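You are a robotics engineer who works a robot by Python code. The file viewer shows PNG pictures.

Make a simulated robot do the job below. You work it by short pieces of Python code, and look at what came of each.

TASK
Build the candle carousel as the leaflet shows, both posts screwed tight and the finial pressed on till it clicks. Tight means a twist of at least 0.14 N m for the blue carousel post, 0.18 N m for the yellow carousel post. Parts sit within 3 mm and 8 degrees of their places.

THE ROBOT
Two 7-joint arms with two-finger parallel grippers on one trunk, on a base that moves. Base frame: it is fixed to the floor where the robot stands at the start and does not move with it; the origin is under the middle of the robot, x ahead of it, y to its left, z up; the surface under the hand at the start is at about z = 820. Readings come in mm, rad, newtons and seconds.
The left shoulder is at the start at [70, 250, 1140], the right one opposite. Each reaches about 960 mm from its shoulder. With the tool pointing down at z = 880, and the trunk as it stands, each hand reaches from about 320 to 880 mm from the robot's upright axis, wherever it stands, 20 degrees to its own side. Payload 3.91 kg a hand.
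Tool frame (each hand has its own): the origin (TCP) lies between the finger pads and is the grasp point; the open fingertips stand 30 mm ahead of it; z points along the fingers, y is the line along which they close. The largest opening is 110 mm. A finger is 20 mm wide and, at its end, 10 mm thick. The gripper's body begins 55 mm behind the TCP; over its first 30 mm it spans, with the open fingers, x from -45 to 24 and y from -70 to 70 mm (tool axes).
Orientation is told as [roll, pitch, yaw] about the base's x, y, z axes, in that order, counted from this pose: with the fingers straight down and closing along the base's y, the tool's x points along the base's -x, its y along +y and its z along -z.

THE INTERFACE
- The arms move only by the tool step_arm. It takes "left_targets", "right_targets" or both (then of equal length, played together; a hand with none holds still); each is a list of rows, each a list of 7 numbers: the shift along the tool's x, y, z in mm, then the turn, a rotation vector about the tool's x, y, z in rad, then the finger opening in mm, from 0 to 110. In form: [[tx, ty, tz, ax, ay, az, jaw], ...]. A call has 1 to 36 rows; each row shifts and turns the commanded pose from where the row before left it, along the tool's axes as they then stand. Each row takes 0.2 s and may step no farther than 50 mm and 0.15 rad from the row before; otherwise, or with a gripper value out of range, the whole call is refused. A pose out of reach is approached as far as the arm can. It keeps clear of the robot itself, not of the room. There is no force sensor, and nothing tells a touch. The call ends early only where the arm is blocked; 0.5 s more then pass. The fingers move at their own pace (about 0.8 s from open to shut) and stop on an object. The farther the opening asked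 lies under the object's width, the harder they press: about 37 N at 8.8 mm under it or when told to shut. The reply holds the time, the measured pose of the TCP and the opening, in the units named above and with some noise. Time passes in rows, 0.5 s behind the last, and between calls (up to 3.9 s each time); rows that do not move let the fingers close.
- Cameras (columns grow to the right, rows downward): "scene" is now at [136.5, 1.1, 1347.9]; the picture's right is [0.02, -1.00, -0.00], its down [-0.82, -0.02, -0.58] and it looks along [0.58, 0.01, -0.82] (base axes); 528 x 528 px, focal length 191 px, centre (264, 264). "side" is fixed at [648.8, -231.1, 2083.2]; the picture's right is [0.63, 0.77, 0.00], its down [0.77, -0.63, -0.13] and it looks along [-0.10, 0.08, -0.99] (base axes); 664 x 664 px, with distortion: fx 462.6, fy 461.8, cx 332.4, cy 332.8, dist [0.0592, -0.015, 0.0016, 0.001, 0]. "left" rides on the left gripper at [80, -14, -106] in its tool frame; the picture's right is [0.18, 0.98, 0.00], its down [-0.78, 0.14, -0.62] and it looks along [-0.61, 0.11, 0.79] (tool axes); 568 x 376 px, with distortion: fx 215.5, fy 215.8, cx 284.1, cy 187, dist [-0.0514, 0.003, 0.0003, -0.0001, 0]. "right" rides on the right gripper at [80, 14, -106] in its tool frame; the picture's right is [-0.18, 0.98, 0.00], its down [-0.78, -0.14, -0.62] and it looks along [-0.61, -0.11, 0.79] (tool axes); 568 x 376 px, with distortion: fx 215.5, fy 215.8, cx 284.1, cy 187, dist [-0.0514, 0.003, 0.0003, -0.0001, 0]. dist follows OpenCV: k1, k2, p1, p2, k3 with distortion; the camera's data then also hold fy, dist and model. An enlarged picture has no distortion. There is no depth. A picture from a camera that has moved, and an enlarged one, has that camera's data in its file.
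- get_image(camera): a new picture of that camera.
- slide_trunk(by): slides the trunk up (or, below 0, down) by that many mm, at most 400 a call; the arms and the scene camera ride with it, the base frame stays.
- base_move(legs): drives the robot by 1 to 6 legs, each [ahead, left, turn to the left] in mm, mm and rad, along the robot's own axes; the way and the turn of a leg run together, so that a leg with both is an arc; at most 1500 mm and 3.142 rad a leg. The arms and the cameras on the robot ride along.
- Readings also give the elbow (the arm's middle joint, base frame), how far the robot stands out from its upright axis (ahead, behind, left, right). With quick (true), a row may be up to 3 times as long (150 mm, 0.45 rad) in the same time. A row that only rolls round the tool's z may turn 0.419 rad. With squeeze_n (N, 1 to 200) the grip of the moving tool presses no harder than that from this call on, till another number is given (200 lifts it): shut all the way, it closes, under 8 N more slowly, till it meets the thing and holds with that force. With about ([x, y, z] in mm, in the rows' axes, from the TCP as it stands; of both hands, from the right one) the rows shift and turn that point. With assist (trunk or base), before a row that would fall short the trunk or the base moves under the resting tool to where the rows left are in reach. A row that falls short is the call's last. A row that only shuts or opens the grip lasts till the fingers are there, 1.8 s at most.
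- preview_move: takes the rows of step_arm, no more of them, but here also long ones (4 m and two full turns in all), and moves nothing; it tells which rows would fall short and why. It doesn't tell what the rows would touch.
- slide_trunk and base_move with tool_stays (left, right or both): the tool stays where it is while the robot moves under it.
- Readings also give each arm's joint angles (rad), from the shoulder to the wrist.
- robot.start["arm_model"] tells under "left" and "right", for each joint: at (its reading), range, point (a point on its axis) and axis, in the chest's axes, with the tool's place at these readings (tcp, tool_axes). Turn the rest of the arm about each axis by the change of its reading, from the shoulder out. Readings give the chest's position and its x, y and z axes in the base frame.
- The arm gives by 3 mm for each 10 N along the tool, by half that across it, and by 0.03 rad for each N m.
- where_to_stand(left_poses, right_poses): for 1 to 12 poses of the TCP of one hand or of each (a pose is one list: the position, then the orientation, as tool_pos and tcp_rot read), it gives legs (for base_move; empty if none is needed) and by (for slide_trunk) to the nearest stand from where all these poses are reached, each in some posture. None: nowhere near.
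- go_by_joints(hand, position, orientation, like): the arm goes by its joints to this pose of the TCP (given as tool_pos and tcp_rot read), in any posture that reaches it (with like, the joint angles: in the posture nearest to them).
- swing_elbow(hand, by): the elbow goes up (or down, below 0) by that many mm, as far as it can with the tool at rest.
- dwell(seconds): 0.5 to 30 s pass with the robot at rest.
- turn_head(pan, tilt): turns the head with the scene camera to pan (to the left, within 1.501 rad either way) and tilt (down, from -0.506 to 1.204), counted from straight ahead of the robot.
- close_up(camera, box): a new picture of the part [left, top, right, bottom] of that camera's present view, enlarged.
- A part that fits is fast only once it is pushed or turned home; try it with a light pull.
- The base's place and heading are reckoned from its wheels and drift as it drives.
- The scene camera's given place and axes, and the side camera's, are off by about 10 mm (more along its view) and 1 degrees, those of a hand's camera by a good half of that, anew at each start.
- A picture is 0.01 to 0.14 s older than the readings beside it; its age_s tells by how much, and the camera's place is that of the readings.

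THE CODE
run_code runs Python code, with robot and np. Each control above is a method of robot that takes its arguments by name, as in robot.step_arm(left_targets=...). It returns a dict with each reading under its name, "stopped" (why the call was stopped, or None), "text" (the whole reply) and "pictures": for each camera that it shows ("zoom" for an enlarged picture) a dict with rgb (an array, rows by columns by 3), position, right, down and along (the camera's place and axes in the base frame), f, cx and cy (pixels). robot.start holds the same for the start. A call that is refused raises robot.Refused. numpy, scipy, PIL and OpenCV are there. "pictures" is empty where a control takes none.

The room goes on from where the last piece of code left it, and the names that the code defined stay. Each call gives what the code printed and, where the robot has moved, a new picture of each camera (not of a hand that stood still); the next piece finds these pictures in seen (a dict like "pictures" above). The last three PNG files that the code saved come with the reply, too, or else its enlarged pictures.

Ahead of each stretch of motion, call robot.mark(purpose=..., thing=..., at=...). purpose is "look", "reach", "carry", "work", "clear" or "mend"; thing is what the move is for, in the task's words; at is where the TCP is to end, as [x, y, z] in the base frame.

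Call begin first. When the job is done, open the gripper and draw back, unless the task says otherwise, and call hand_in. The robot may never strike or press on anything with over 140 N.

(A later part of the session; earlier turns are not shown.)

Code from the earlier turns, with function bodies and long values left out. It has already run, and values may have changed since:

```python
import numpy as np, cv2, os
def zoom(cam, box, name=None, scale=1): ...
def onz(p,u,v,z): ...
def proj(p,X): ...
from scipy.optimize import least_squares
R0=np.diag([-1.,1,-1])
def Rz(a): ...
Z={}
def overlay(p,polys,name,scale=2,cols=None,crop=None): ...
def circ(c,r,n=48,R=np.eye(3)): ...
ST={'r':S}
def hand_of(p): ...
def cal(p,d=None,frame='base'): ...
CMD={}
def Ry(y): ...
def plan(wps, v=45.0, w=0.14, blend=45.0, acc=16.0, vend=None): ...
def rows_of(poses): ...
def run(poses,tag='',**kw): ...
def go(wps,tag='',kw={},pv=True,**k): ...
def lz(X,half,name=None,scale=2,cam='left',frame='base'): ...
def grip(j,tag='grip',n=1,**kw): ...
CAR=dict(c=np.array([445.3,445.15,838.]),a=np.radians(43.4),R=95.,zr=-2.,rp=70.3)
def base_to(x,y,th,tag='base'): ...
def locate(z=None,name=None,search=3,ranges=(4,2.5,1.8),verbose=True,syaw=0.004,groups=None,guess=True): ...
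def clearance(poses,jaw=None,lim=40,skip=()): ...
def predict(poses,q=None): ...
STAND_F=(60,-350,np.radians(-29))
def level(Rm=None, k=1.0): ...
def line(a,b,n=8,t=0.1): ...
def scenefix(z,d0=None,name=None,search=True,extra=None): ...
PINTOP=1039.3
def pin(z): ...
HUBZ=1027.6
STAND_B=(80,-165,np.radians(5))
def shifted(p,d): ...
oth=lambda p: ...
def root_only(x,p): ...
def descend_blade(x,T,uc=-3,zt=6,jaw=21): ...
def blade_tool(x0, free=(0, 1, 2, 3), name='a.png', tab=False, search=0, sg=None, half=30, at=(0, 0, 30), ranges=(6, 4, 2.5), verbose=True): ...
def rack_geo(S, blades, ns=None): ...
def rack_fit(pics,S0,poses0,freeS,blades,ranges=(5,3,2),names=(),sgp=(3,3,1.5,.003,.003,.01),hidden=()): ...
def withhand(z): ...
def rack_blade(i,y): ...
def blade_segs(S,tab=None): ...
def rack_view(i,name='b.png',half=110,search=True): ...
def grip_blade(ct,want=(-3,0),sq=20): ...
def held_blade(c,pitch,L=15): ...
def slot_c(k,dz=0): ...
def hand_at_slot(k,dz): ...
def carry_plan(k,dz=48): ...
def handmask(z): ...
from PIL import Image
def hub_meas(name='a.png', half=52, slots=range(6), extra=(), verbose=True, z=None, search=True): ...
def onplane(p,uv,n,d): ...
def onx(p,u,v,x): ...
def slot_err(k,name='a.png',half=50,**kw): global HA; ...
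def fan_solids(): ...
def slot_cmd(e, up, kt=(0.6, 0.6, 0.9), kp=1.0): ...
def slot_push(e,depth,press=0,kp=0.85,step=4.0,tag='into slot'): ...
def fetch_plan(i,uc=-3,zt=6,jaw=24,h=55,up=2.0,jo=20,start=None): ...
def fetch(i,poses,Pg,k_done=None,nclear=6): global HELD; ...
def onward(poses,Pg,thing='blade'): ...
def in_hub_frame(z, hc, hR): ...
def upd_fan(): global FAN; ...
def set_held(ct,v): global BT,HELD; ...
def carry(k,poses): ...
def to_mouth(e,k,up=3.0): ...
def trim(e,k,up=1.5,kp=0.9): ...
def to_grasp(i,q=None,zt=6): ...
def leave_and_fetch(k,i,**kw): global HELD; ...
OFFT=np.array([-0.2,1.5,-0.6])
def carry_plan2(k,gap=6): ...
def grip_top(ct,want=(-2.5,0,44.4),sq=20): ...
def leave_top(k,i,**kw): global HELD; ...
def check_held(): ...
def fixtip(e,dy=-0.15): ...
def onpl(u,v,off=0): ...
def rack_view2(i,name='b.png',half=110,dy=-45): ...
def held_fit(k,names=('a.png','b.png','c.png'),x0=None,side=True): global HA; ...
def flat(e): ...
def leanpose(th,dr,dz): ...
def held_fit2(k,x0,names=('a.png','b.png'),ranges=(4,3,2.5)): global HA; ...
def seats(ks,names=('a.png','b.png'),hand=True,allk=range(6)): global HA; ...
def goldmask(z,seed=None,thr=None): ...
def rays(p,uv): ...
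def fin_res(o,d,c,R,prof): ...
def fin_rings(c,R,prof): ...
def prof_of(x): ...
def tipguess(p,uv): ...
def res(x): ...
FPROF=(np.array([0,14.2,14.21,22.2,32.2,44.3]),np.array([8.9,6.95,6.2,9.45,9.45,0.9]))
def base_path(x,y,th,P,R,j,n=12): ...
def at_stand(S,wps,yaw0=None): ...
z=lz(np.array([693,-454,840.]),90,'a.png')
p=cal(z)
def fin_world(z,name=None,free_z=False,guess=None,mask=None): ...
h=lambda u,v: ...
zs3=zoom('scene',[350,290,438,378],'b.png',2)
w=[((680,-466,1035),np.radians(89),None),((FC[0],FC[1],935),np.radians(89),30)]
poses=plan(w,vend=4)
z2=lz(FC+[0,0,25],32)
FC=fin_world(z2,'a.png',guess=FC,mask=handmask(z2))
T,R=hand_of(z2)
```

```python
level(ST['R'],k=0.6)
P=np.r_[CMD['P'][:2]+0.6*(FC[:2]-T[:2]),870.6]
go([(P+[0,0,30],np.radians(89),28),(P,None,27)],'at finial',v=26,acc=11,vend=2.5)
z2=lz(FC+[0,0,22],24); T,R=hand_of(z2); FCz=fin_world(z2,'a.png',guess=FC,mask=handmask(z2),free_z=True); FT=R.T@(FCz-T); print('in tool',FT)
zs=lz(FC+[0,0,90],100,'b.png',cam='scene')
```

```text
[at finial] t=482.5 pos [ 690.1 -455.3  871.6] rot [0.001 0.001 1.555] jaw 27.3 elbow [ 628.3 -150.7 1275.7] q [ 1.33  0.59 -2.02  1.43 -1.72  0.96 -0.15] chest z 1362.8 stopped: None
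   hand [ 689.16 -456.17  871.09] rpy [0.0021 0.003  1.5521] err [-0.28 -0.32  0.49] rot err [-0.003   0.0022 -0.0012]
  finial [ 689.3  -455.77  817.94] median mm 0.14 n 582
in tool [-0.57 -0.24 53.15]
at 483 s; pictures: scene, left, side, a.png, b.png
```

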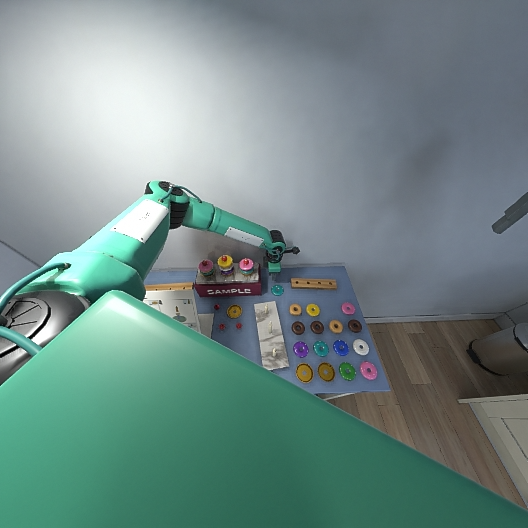

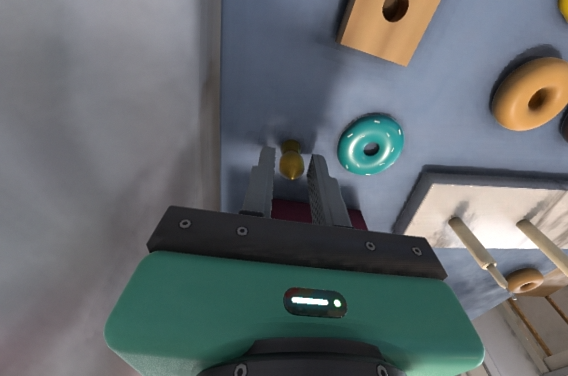

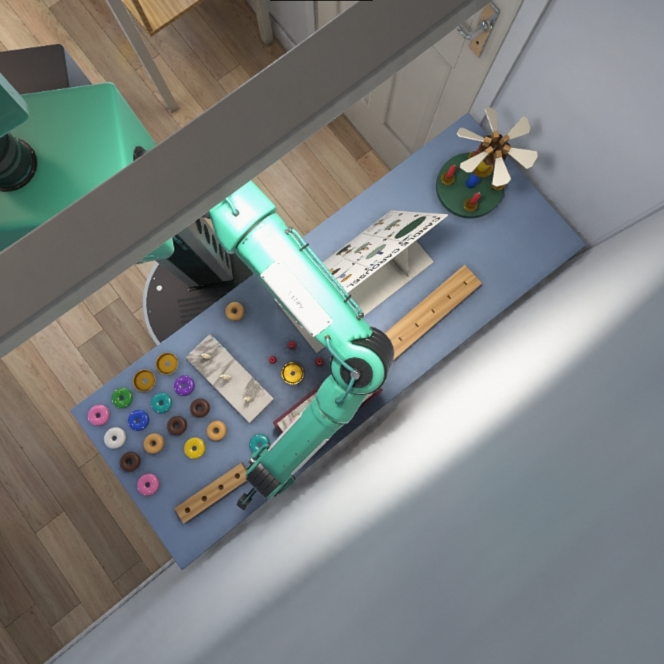

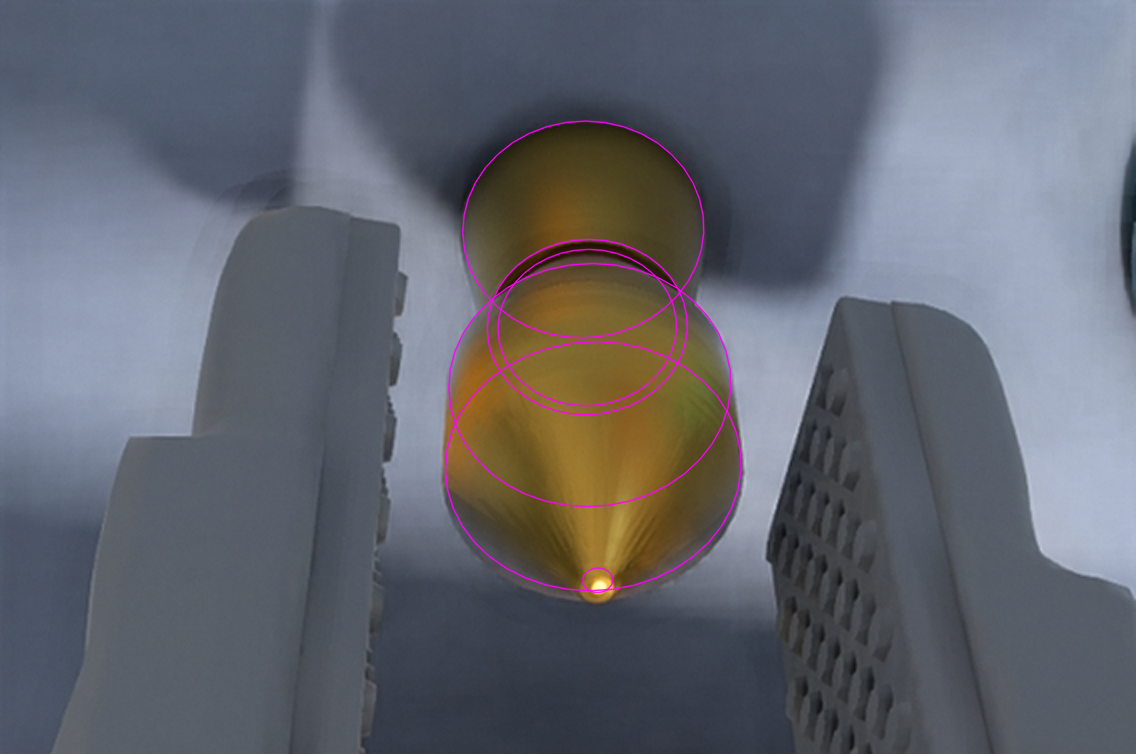

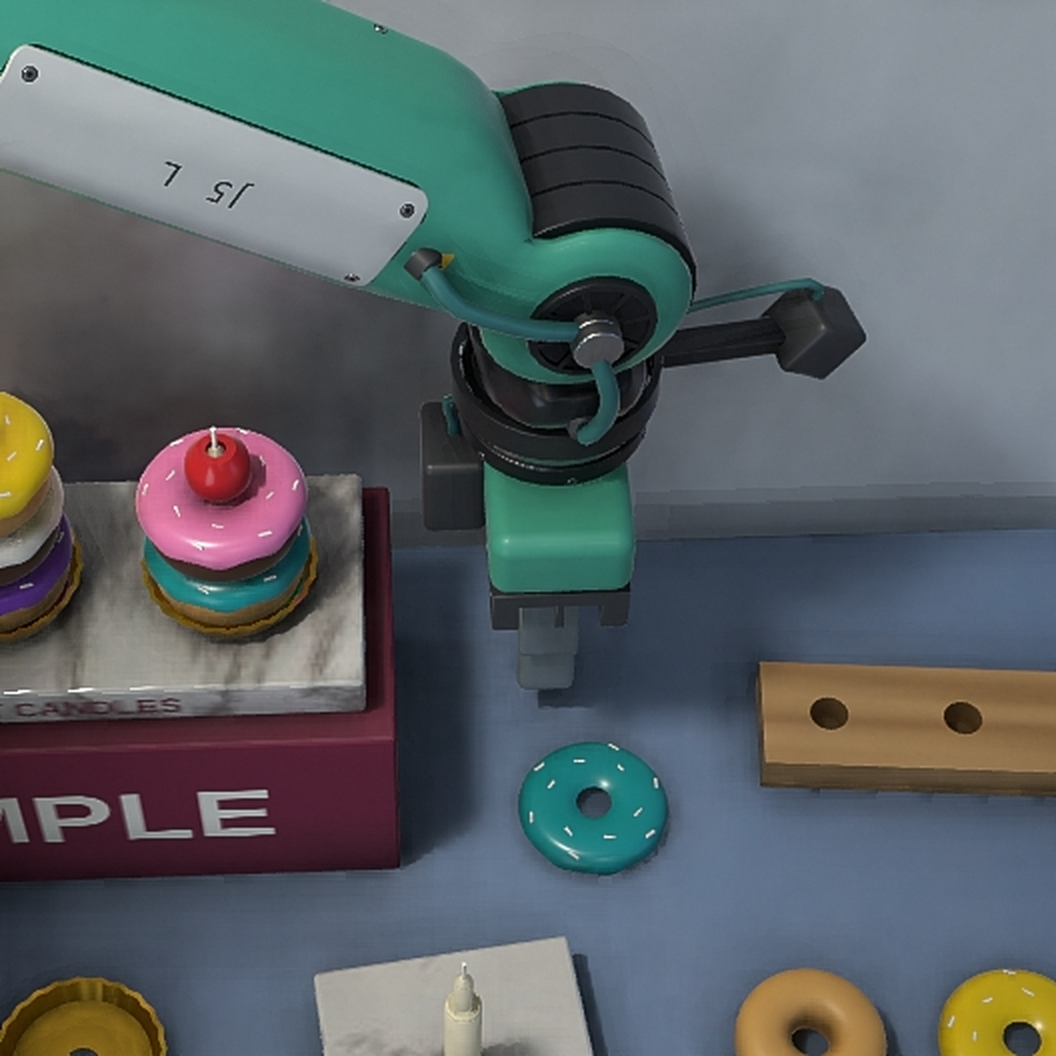

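```python
Z['fin_open']=z2
grip(0,'grip finial',squeeze_n=200)
z3=lz(np.array([0,0,30.]),24,frame='tool'); Z['fin_held']=z3; p=cal(z3,frame='tool')
overlay(p,fin_rings(np.array([0,0,52.]),R0,FPROF),'a.png')
Image.fromarray(z3['rgb']).resize((1136,752),Image.BICUBIC).save('b.png')
```

```text
[grip finial] t=483.1 pos [ 690.5 -455.5  870.6] rot [0.003 0.001 1.555] jaw 17.5 elbow [ 631.8 -155.8 1274.9] q [ 1.33  0.58 -2.02  1.43 -1.72  0.97 -0.15] chest z 1362.8 stopped: None
   hand [ 690.09 -455.87  871.35] rpy [0.0013 0.0021 1.5517] err [ 0.65 -0.03  0.75] rot err [-0.0021  0.0013 -0.0017]
at 483 s; pictures: scene, left, side, a.png, b.png
```

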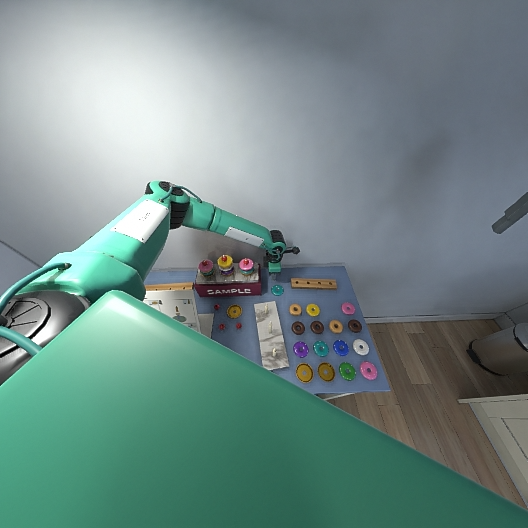

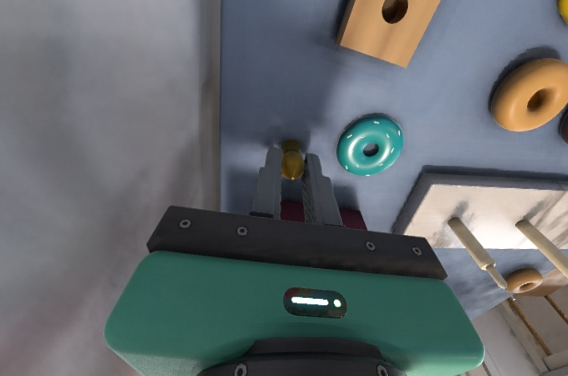

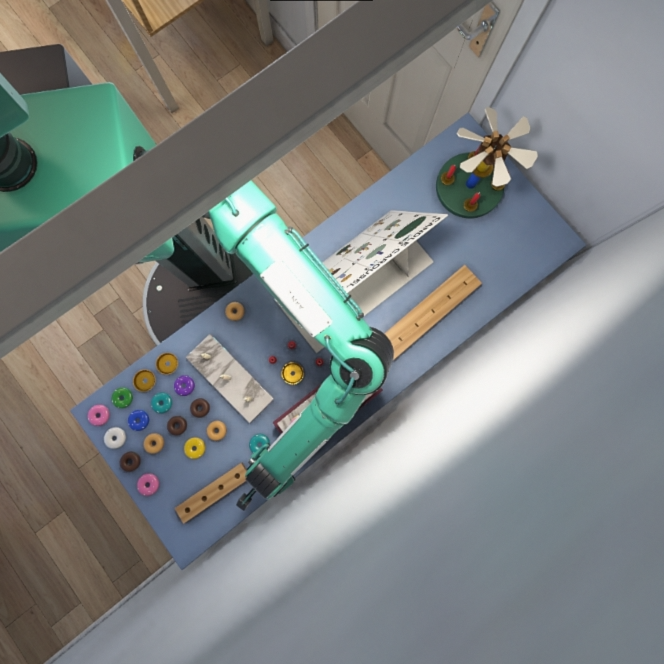

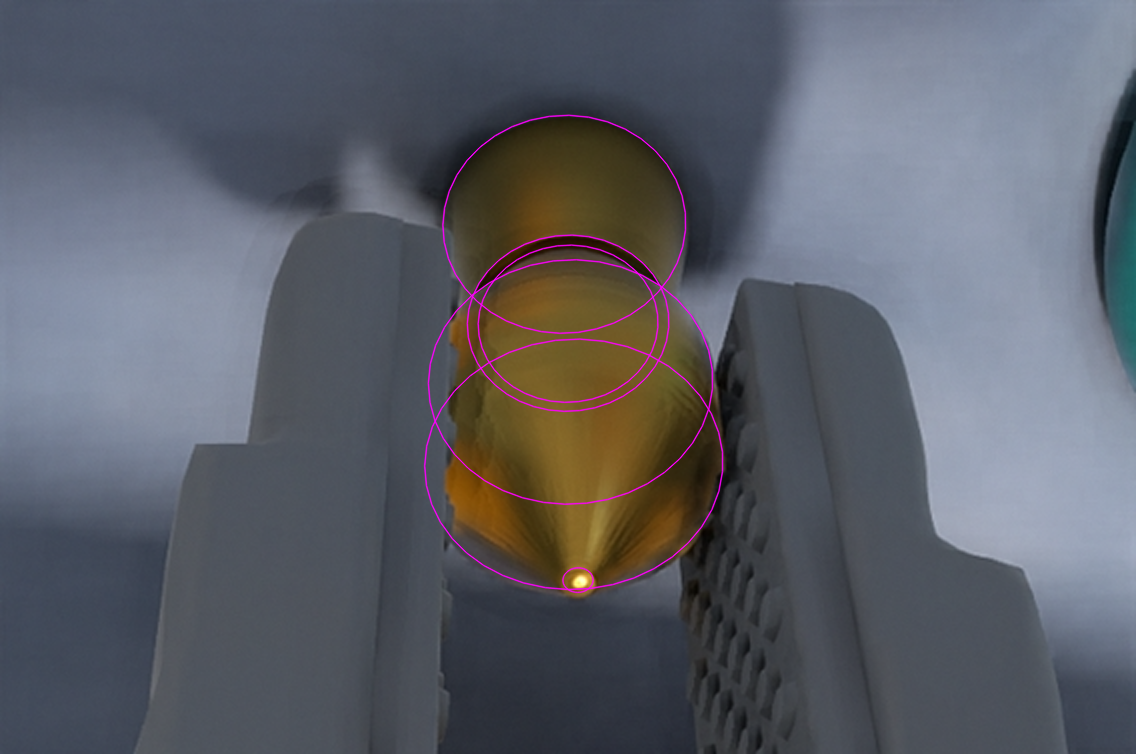

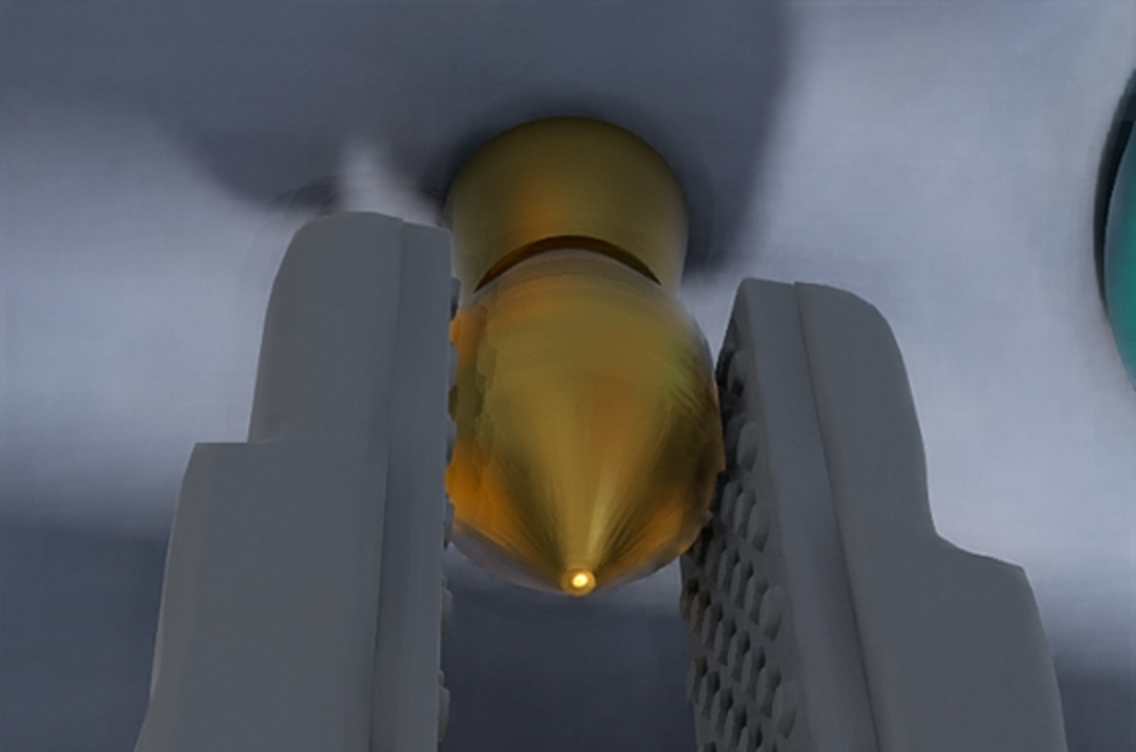

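```python
FT=np.array([0,0,52.]); HELD=[FT+np.concatenate([circ(np.array([0,0,-z_]),r_,12) for z_,r_ in zip(*FPROF)])]
r0=ST['r']['robot x, y, heading']; MIDF=np.r_[r0[0],r0[1],0]+Rz(r0[2])@[545,95,1185]
P=CMD['P'].copy(); w=[(P+[-2,-2,75],None,None),((672,-468,1040),np.radians(85),None),(MIDF,np.radians(62),None)]
poses=plan(w,acc=18,vend=8); clearance(poses); predict(poses)
sv=dict(CMD); CMD['P'],CMD['R']=poses[-1][:2]; bp=base_path(*STAND_B,*poses[-1]); clearance(bp,lim=120); CMD.update(sv)
robot.mark(purpose='carry',thing='finial',at=[float(CAR['c'][0]),float(CAR['c'][1]),1080.5])
go(w,'lift finial',acc=18,vend=8)
z3=lz(np.array([0,0,30.]),24,frame='tool'); p=cal(z3,frame='tool')
overlay(p,fin_rings(FT,R0,FPROF),'a.png')
zs=lz(ST['P']+[0,0,-30],35,'b.png',cam='scene'); Z['fin_side']=zs
```

```text
clearance (10 rows): box-sample 20@0; body-wallB 23@0; wrist-sample 32@0; wrist-wallB 35@0; body-sample 36@0; cam-wallB 40@0
predict: end q [ 1.79  0.54 -1.82  1.85 -1.42  1.4  -0.29] err 0.0 elbow [ 633.2  -175.35 1436.19] arm centreline to {'leaflet': 196, 'wallL': 753, 'wallB': 81, 'post': 662, 'sample': 74, 'fan': 571} q7 range -0.29 -0.12
base ends [  80.   -164.98    0.09]
clearance (12 rows): body-wallB 73@6; wrist-wallB 87@6; held-sample 91@3; cam-wallB 96@8; fing-wallB 106@6; held-leaflet 107@11; fing-leaflet 109@11; box-wallB 110@5; fing-sample 113@3
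[lift finial] t=486.1 pos [ 578.5 -534.7 1185. ] rot [-0.002  0.     1.082] jaw 17.5 elbow [ 629.9 -172.5 1440.1] q [ 1.8   0.55 -1.82  1.87 -1.42  1.39 -0.28] chest z 1364.0 stopped: None
   hand [ 578.84 -536.84 1186.88] rpy [-0.0016  0.      1.0797] err [-0.28 -0.03  1.88] rot err [-0.0008 -0.0014 -0.0024]
at 486 s; pictures: scene, left, side, a.png, b.png
```

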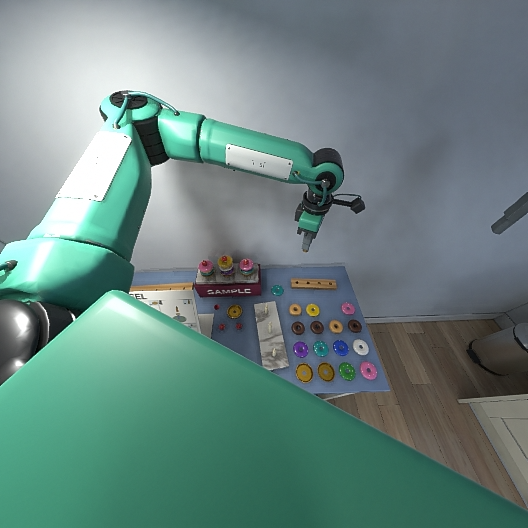

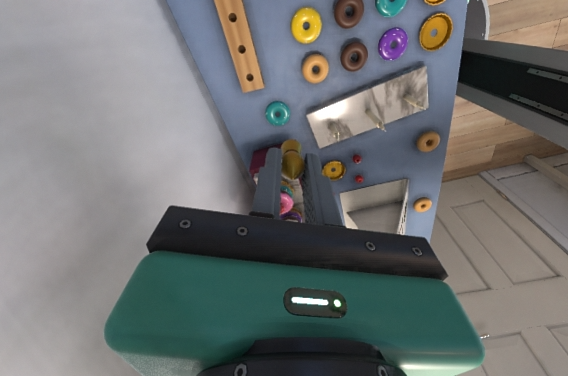

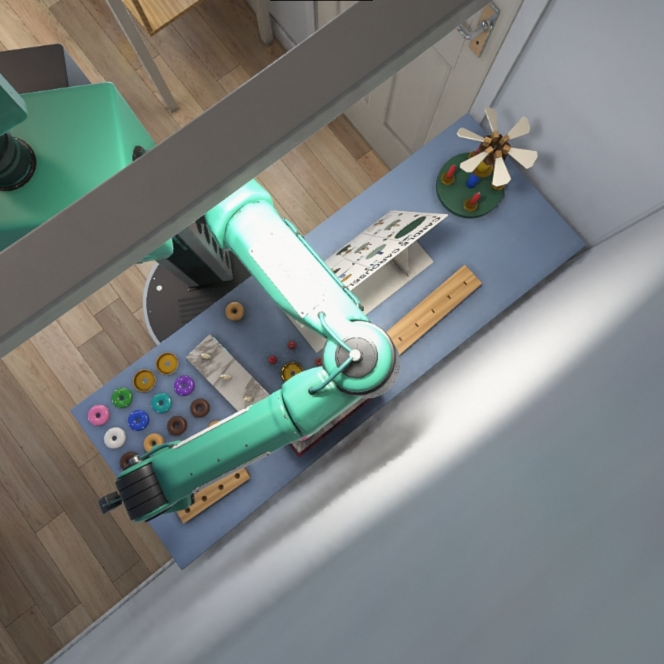

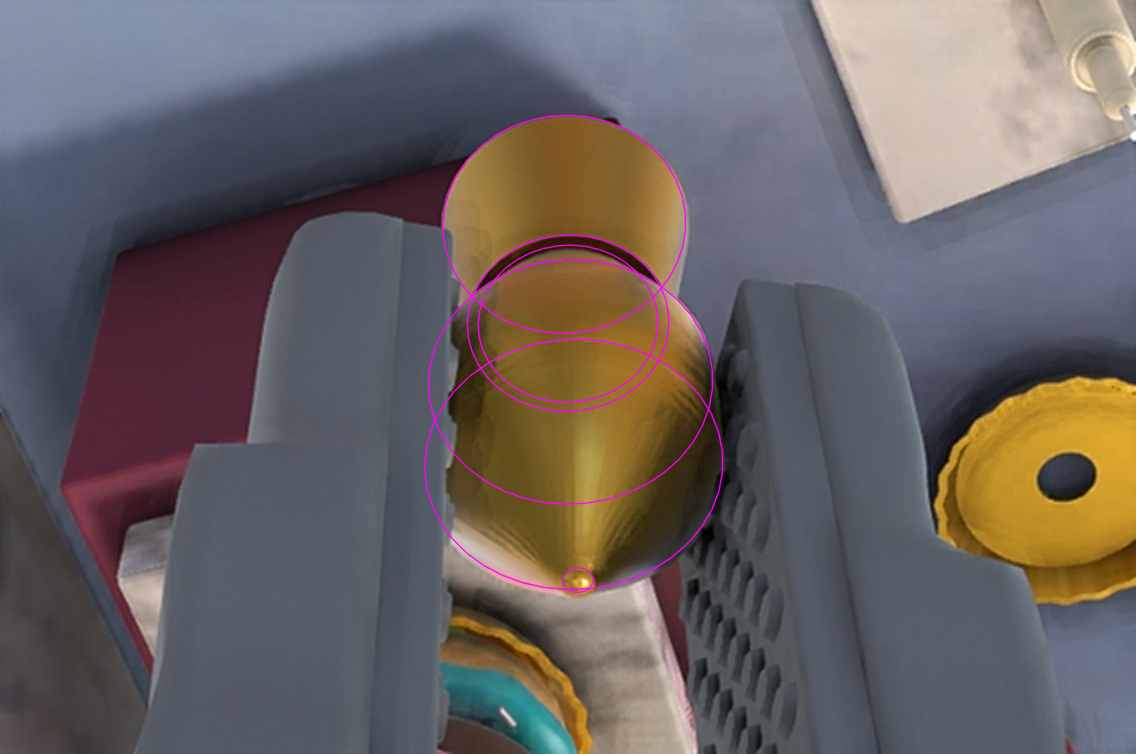

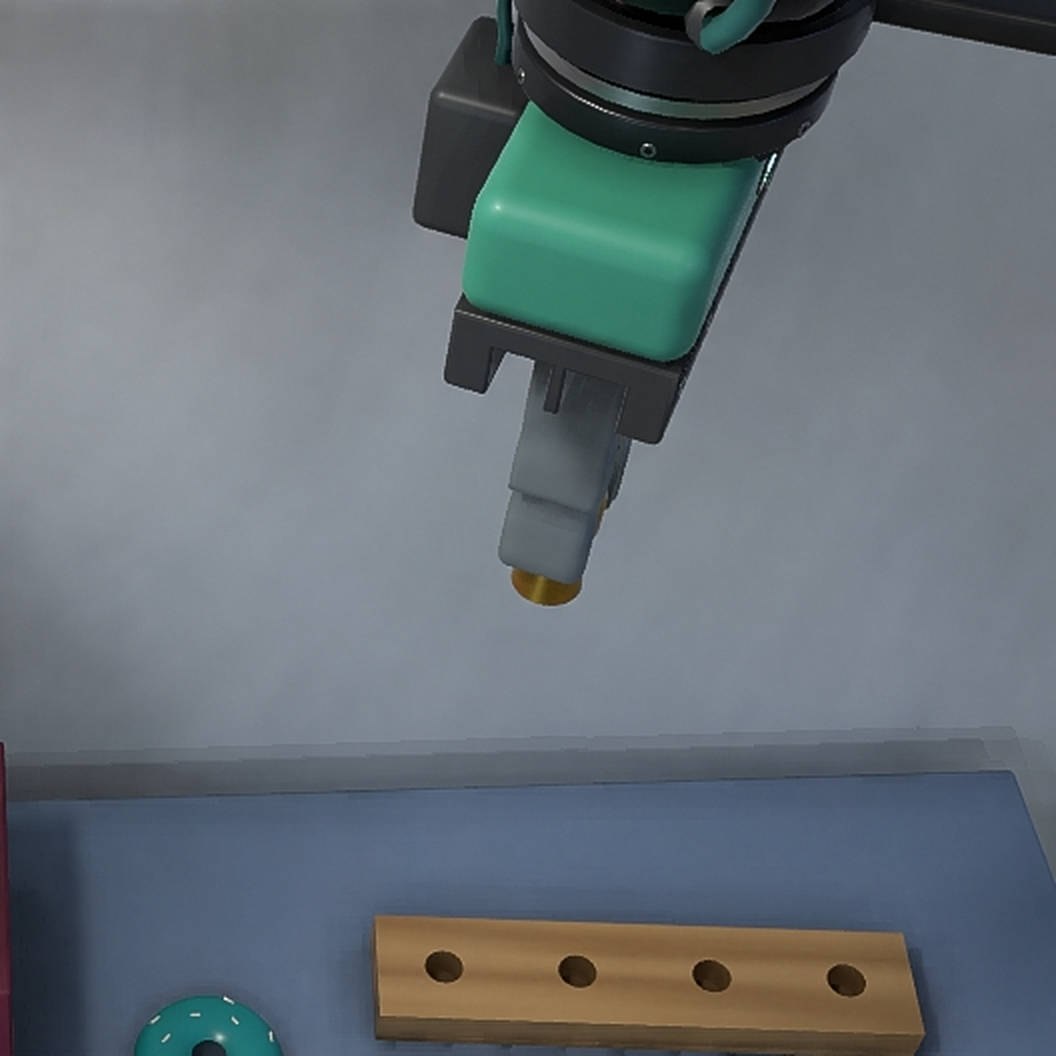

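```python
base_to(*STAND_B)
zs=lz(np.r_[CAR['c'][:2],1000],60,cam='scene'); q2,d3=scenefix(zs,name='b.png')
print('scene offset now',d3,'before [-2.9 5.1 -8.85 .004 0 -.001]')
```

```text
[base] t=488.6 pos [ 612.8  -22.9 1185.8] rot [-0.003  0.001  1.669] jaw 17.5 elbow [ 453.6  309.3 1440.1] q [ 1.8   0.55 -1.82  1.87 -1.42  1.39 -0.28] chest z 1364.0 stopped: None
   robot [81.9, -164.4, 0.083]
   cmd carried [ 617.15  -24.54 1185.  ] 1.6691 measured [ 611.46  -22.93 1185.79] [-0.0024  0.0022  1.667 ]
fit [-2.6099  5.5075 -8.9002  0.0042  0.0004  0.    ] median px 0.19 n 261/305
scene offset now [-2.61  5.51 -8.9   0.    0.    0.  ] before [-2.9 5.1 -8.85 .004 0 -.001]
at 489 s; pictures: scene, right, left, side, b.png
```

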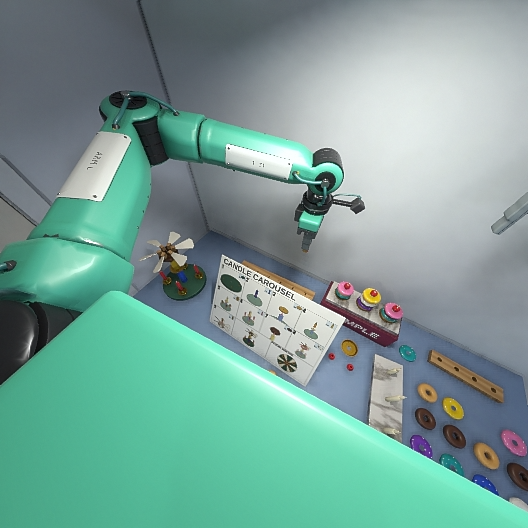

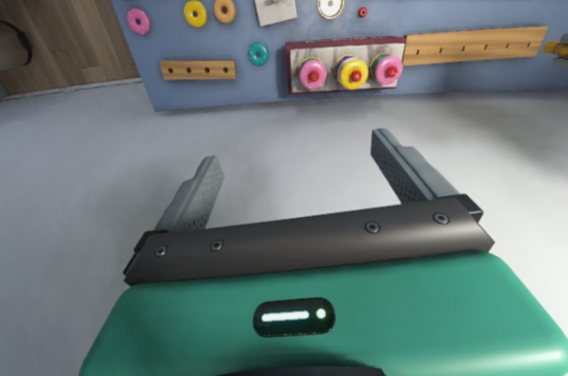

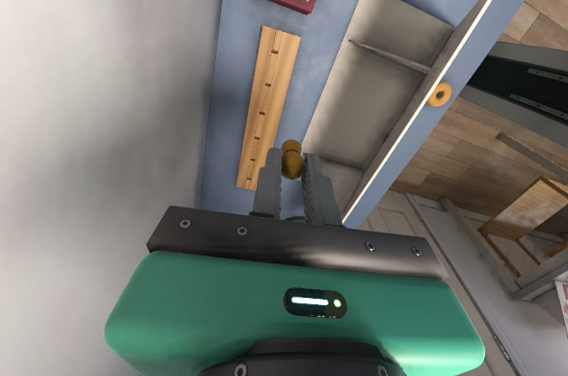

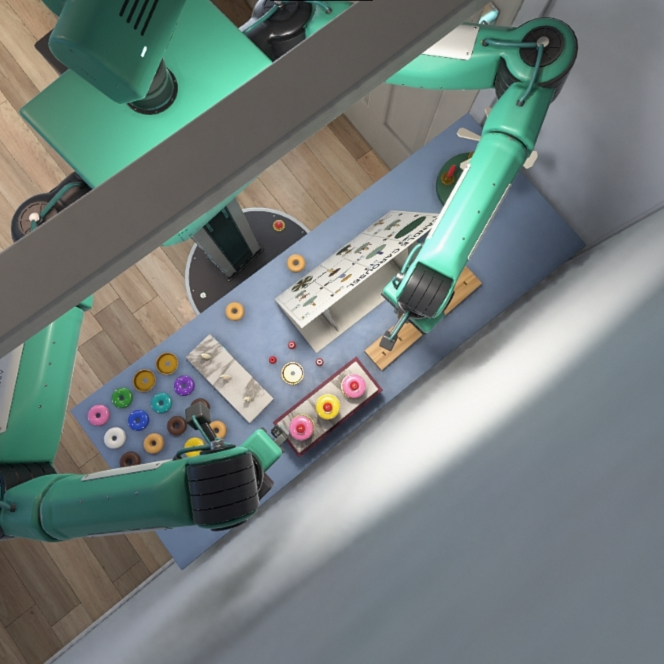

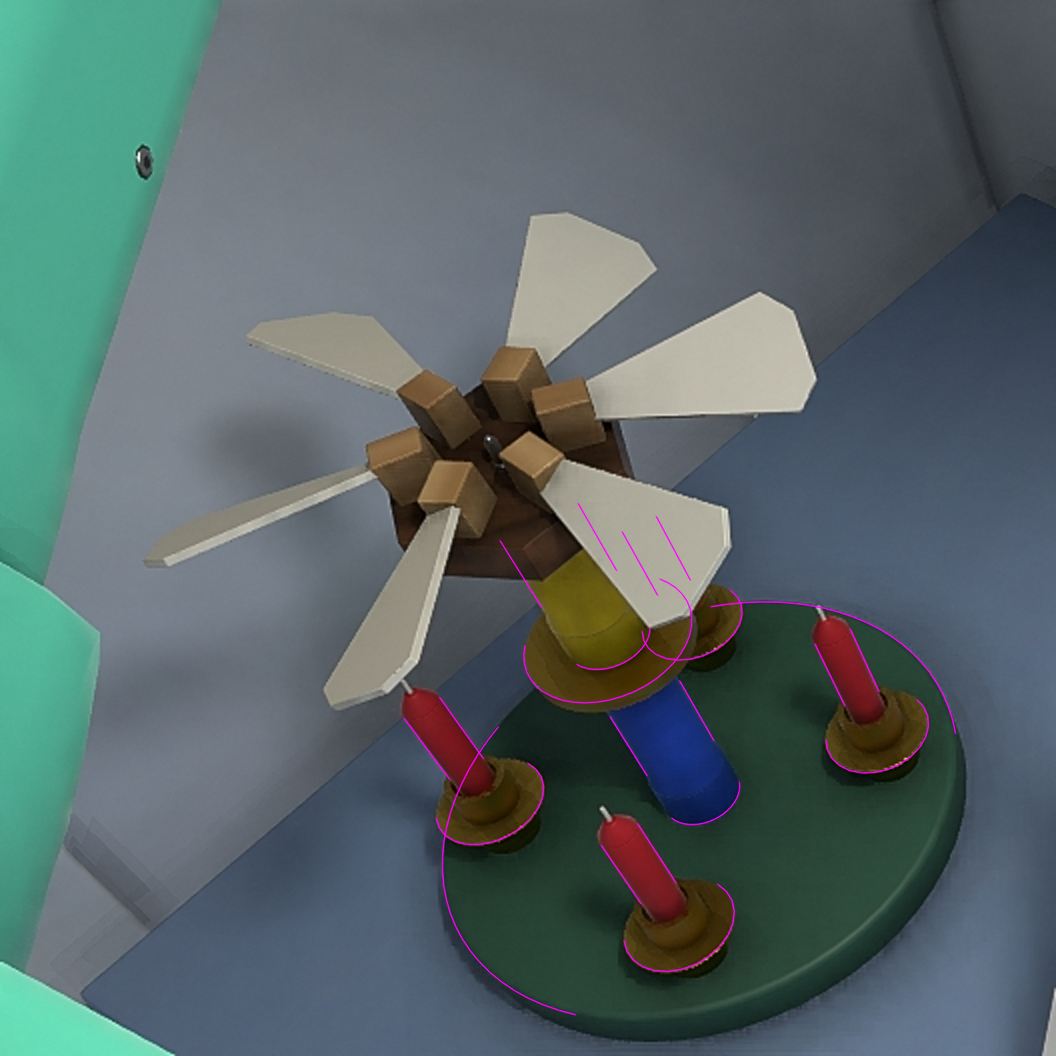

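```python
C2=CAR['c'][:2]; Ps=np.r_[C2,PINTOP+20+52]-OFFT+[0.3,0.4,0]
w=[((560,330,1190),np.radians(70),None),(Ps+[6,-6,52],np.radians(62),None),(Ps+[0,0,14],None,None)]
poses=plan(w,acc=20,vend=10)+[(Ps+[0,0,d],Ry(np.radians(62)),0) for d in (6,1.5,0)]
clearance(poses); predict(poses)
t=robot.preview_move(left_targets=rows_of(poses))['text']; assert 'every row is in reach' in t
run(poses,'over pin'); locate(search=6,name='c.png')
hc,hR,ha=hub_meas('a.png',slots=[],extra=fan_solids())
z=lz(ST['Rt'].T@(np.r_[C2,PINTOP]-ST['Th']),20,'b.png',frame='tool')
```

```text
clearance (17 rows): held-fan 14@16; held-post 19@16; fing-fan 35@16
predict: end q [ 1.84  1.69 -1.98  1.92 -1.65  1.45 -1.9 ] err 0.0 elbow [  74.02  485.34 1348.9 ] arm centreline to {'leaflet': 291, 'wallL': 135, 'wallB': 161, 'post': 261, 'sample': 365, 'fan': 256} q7 range -1.9 -0.33
[over pin] t=493.2 pos [ 441.6  443.7 1111.7] rot [0.003 0.002 1.082] jaw 17.5 elbow [  72.5  483.7 1350.4] q [ 1.8   1.69 -1.93  1.93 -1.64  1.45 -1.89] chest z 1362.9 stopped: None
   hand [ 440.51  444.74 1112.83] rpy [0.0033 0.0014 1.0822] err [ 1.14 -0.35  0.93] rot err [0.0003 0.0035 0.0001]
  true hand [ 439.77  446.76 1111.4 ]  minus cmd [ 0.4   1.68 -0.5 ] rot-cmd [-0.0011  0.0038 -0.0027] | fit z 839.44 tilt 0.0014 -0.0003
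fit [ 0.4371  0.3809 83.7019 -0.6222  0.0026 -0.0044] median px 0.10 n 39/104
  hub in tool [ 0.44  0.38 83.7 ] vs locate [-0.26  0.1  -0.1 ] HA 26.19
at 493 s; pictures: scene, left, side, c.png, a.png, b.png
```

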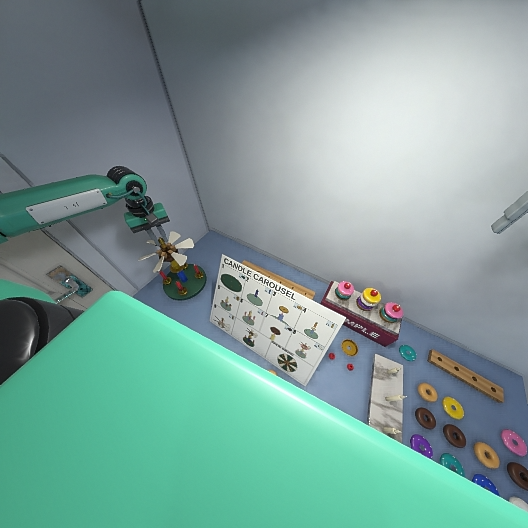

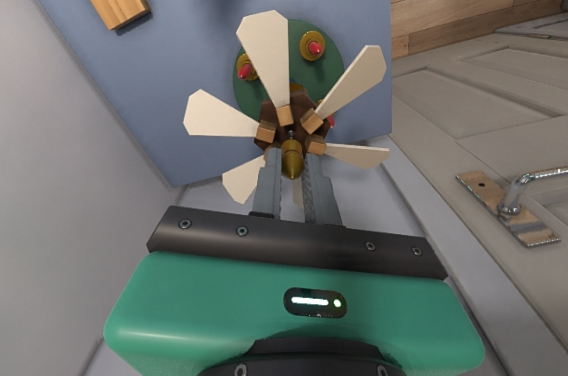

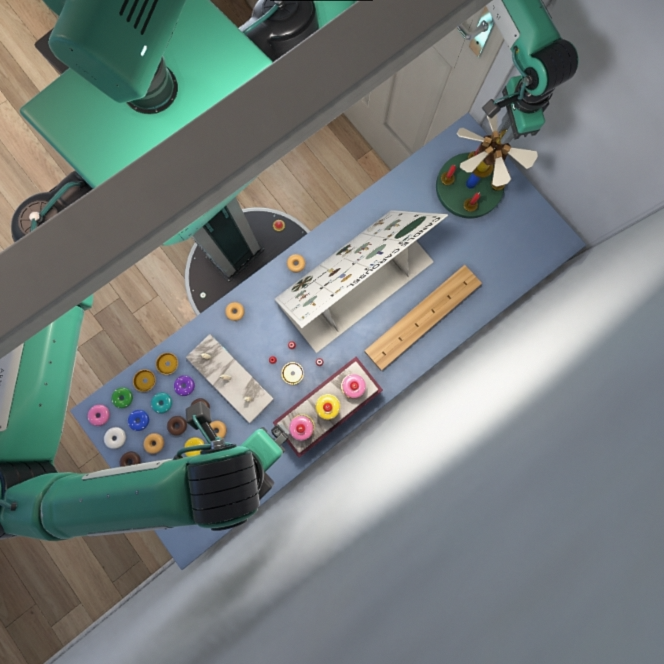

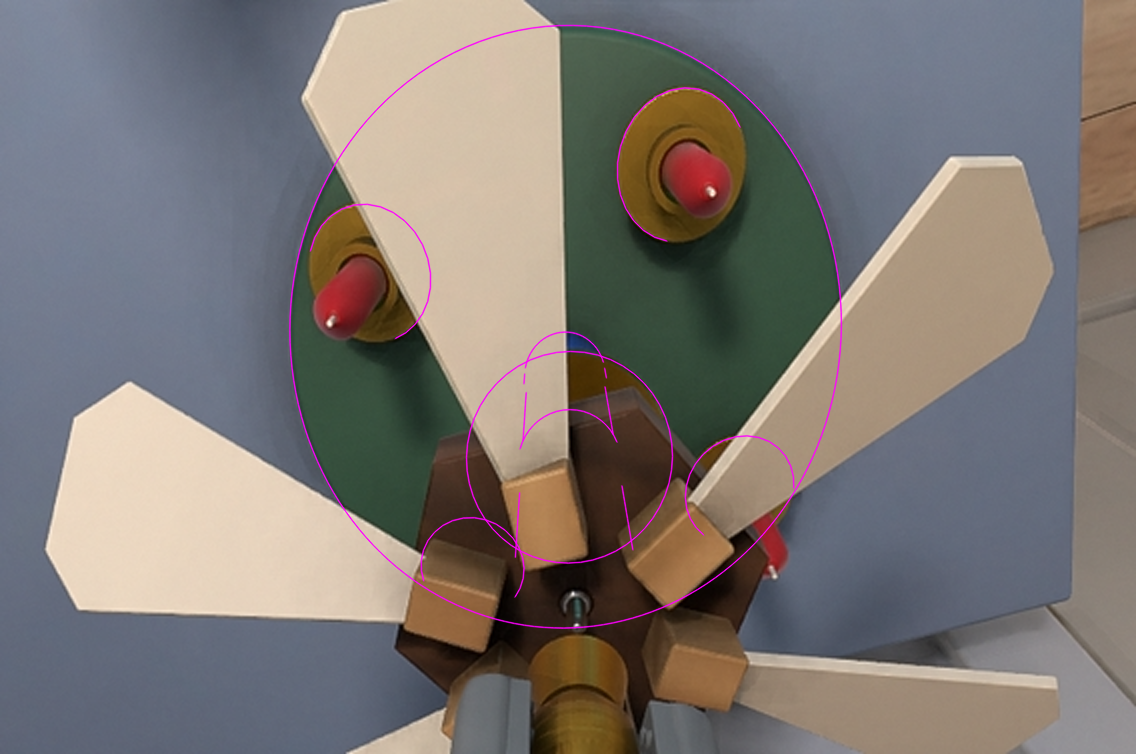

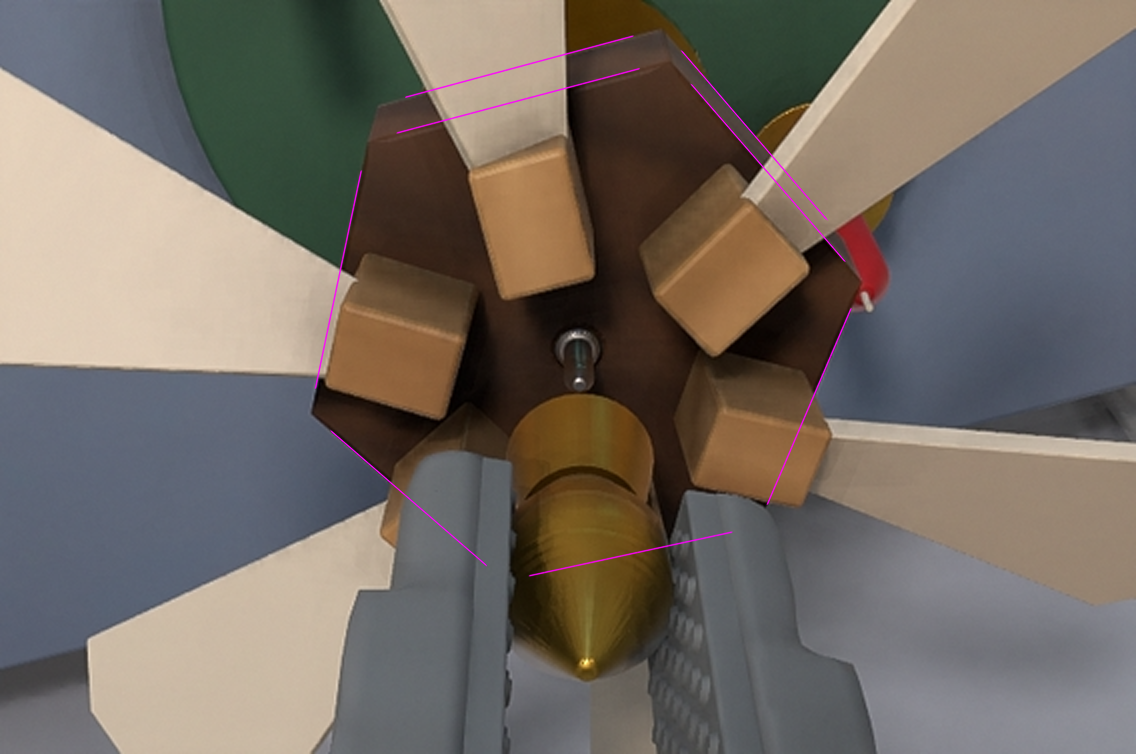

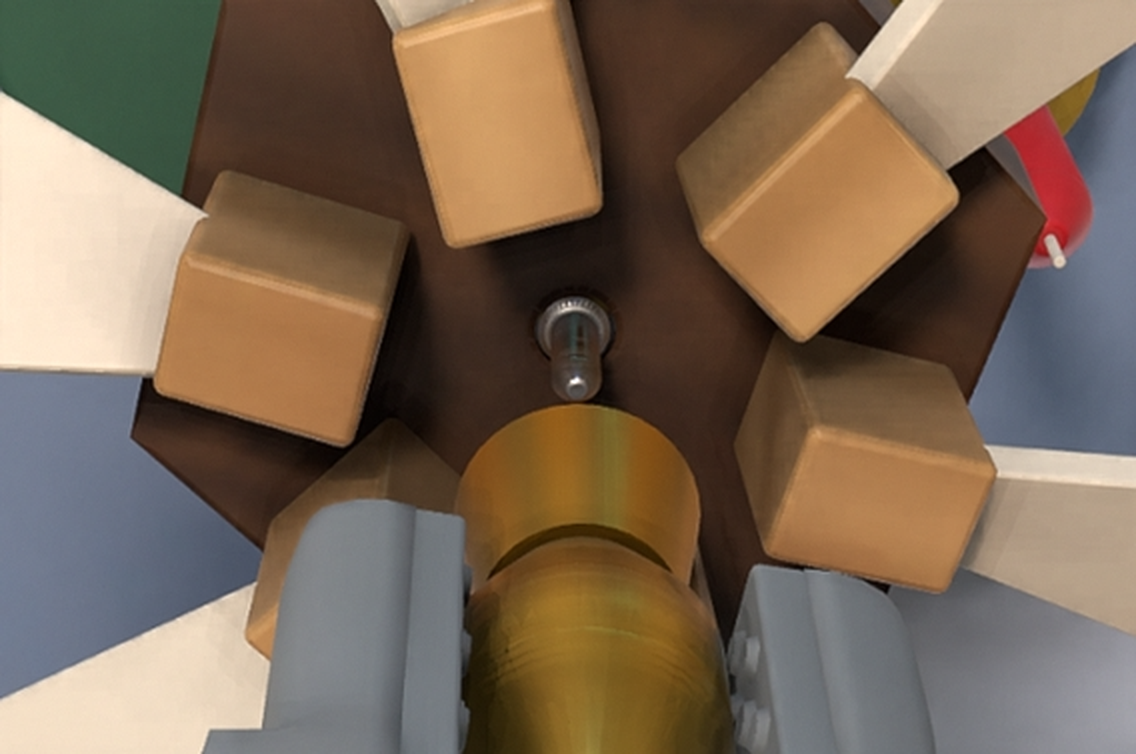

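```python
z=lz(ST['Rt'].T@(np.r_[C2,PINTOP-3]-ST['Th']),10,frame='tool'); p=cal(z,frame='tool')
Rw=ST['Rt'].T; ax=Rw@[0,0,1.]
def pinmod(x,p):
    c=np.array([x[0],x[1],hc[2]+x[2]]); Rp=R0
    return [circ(c+ax*1.0,3.0,30,Rp)[np.r_[6:25]],circ(c+ax*(PINTOP-HUBZ),1.0,16,Rp)]
overlay(p,pinmod(np.r_[hc[:2],0],p)+fin_rings(FT,R0,FPROF)[:1],'a.png')
Image.fromarray(z['rgb']).resize((1136,752),Image.BICUBIC).save('b.png'); Z['pin_f']=z
zs=lz(np.r_[CAR['c'][:2],1000],60,cam='scene'); q2,d3=scenefix(zs,d0=d3,search=False)
overlay(q2,fin_rings(ST['Th']+ST['Rt']@FT,ST['Rt']@R0,FPROF)+[line(pin(1028),pin(1070),5)],'c.png',scale=4,crop=(600,450,1400,1150))
```

```text
fit [-2.5978  5.5116 -9.005   0.004  -0.0002  0.    ] median px 0.22 n 260/305
at 493 s; pictures: a.png, b.png, c.png
```

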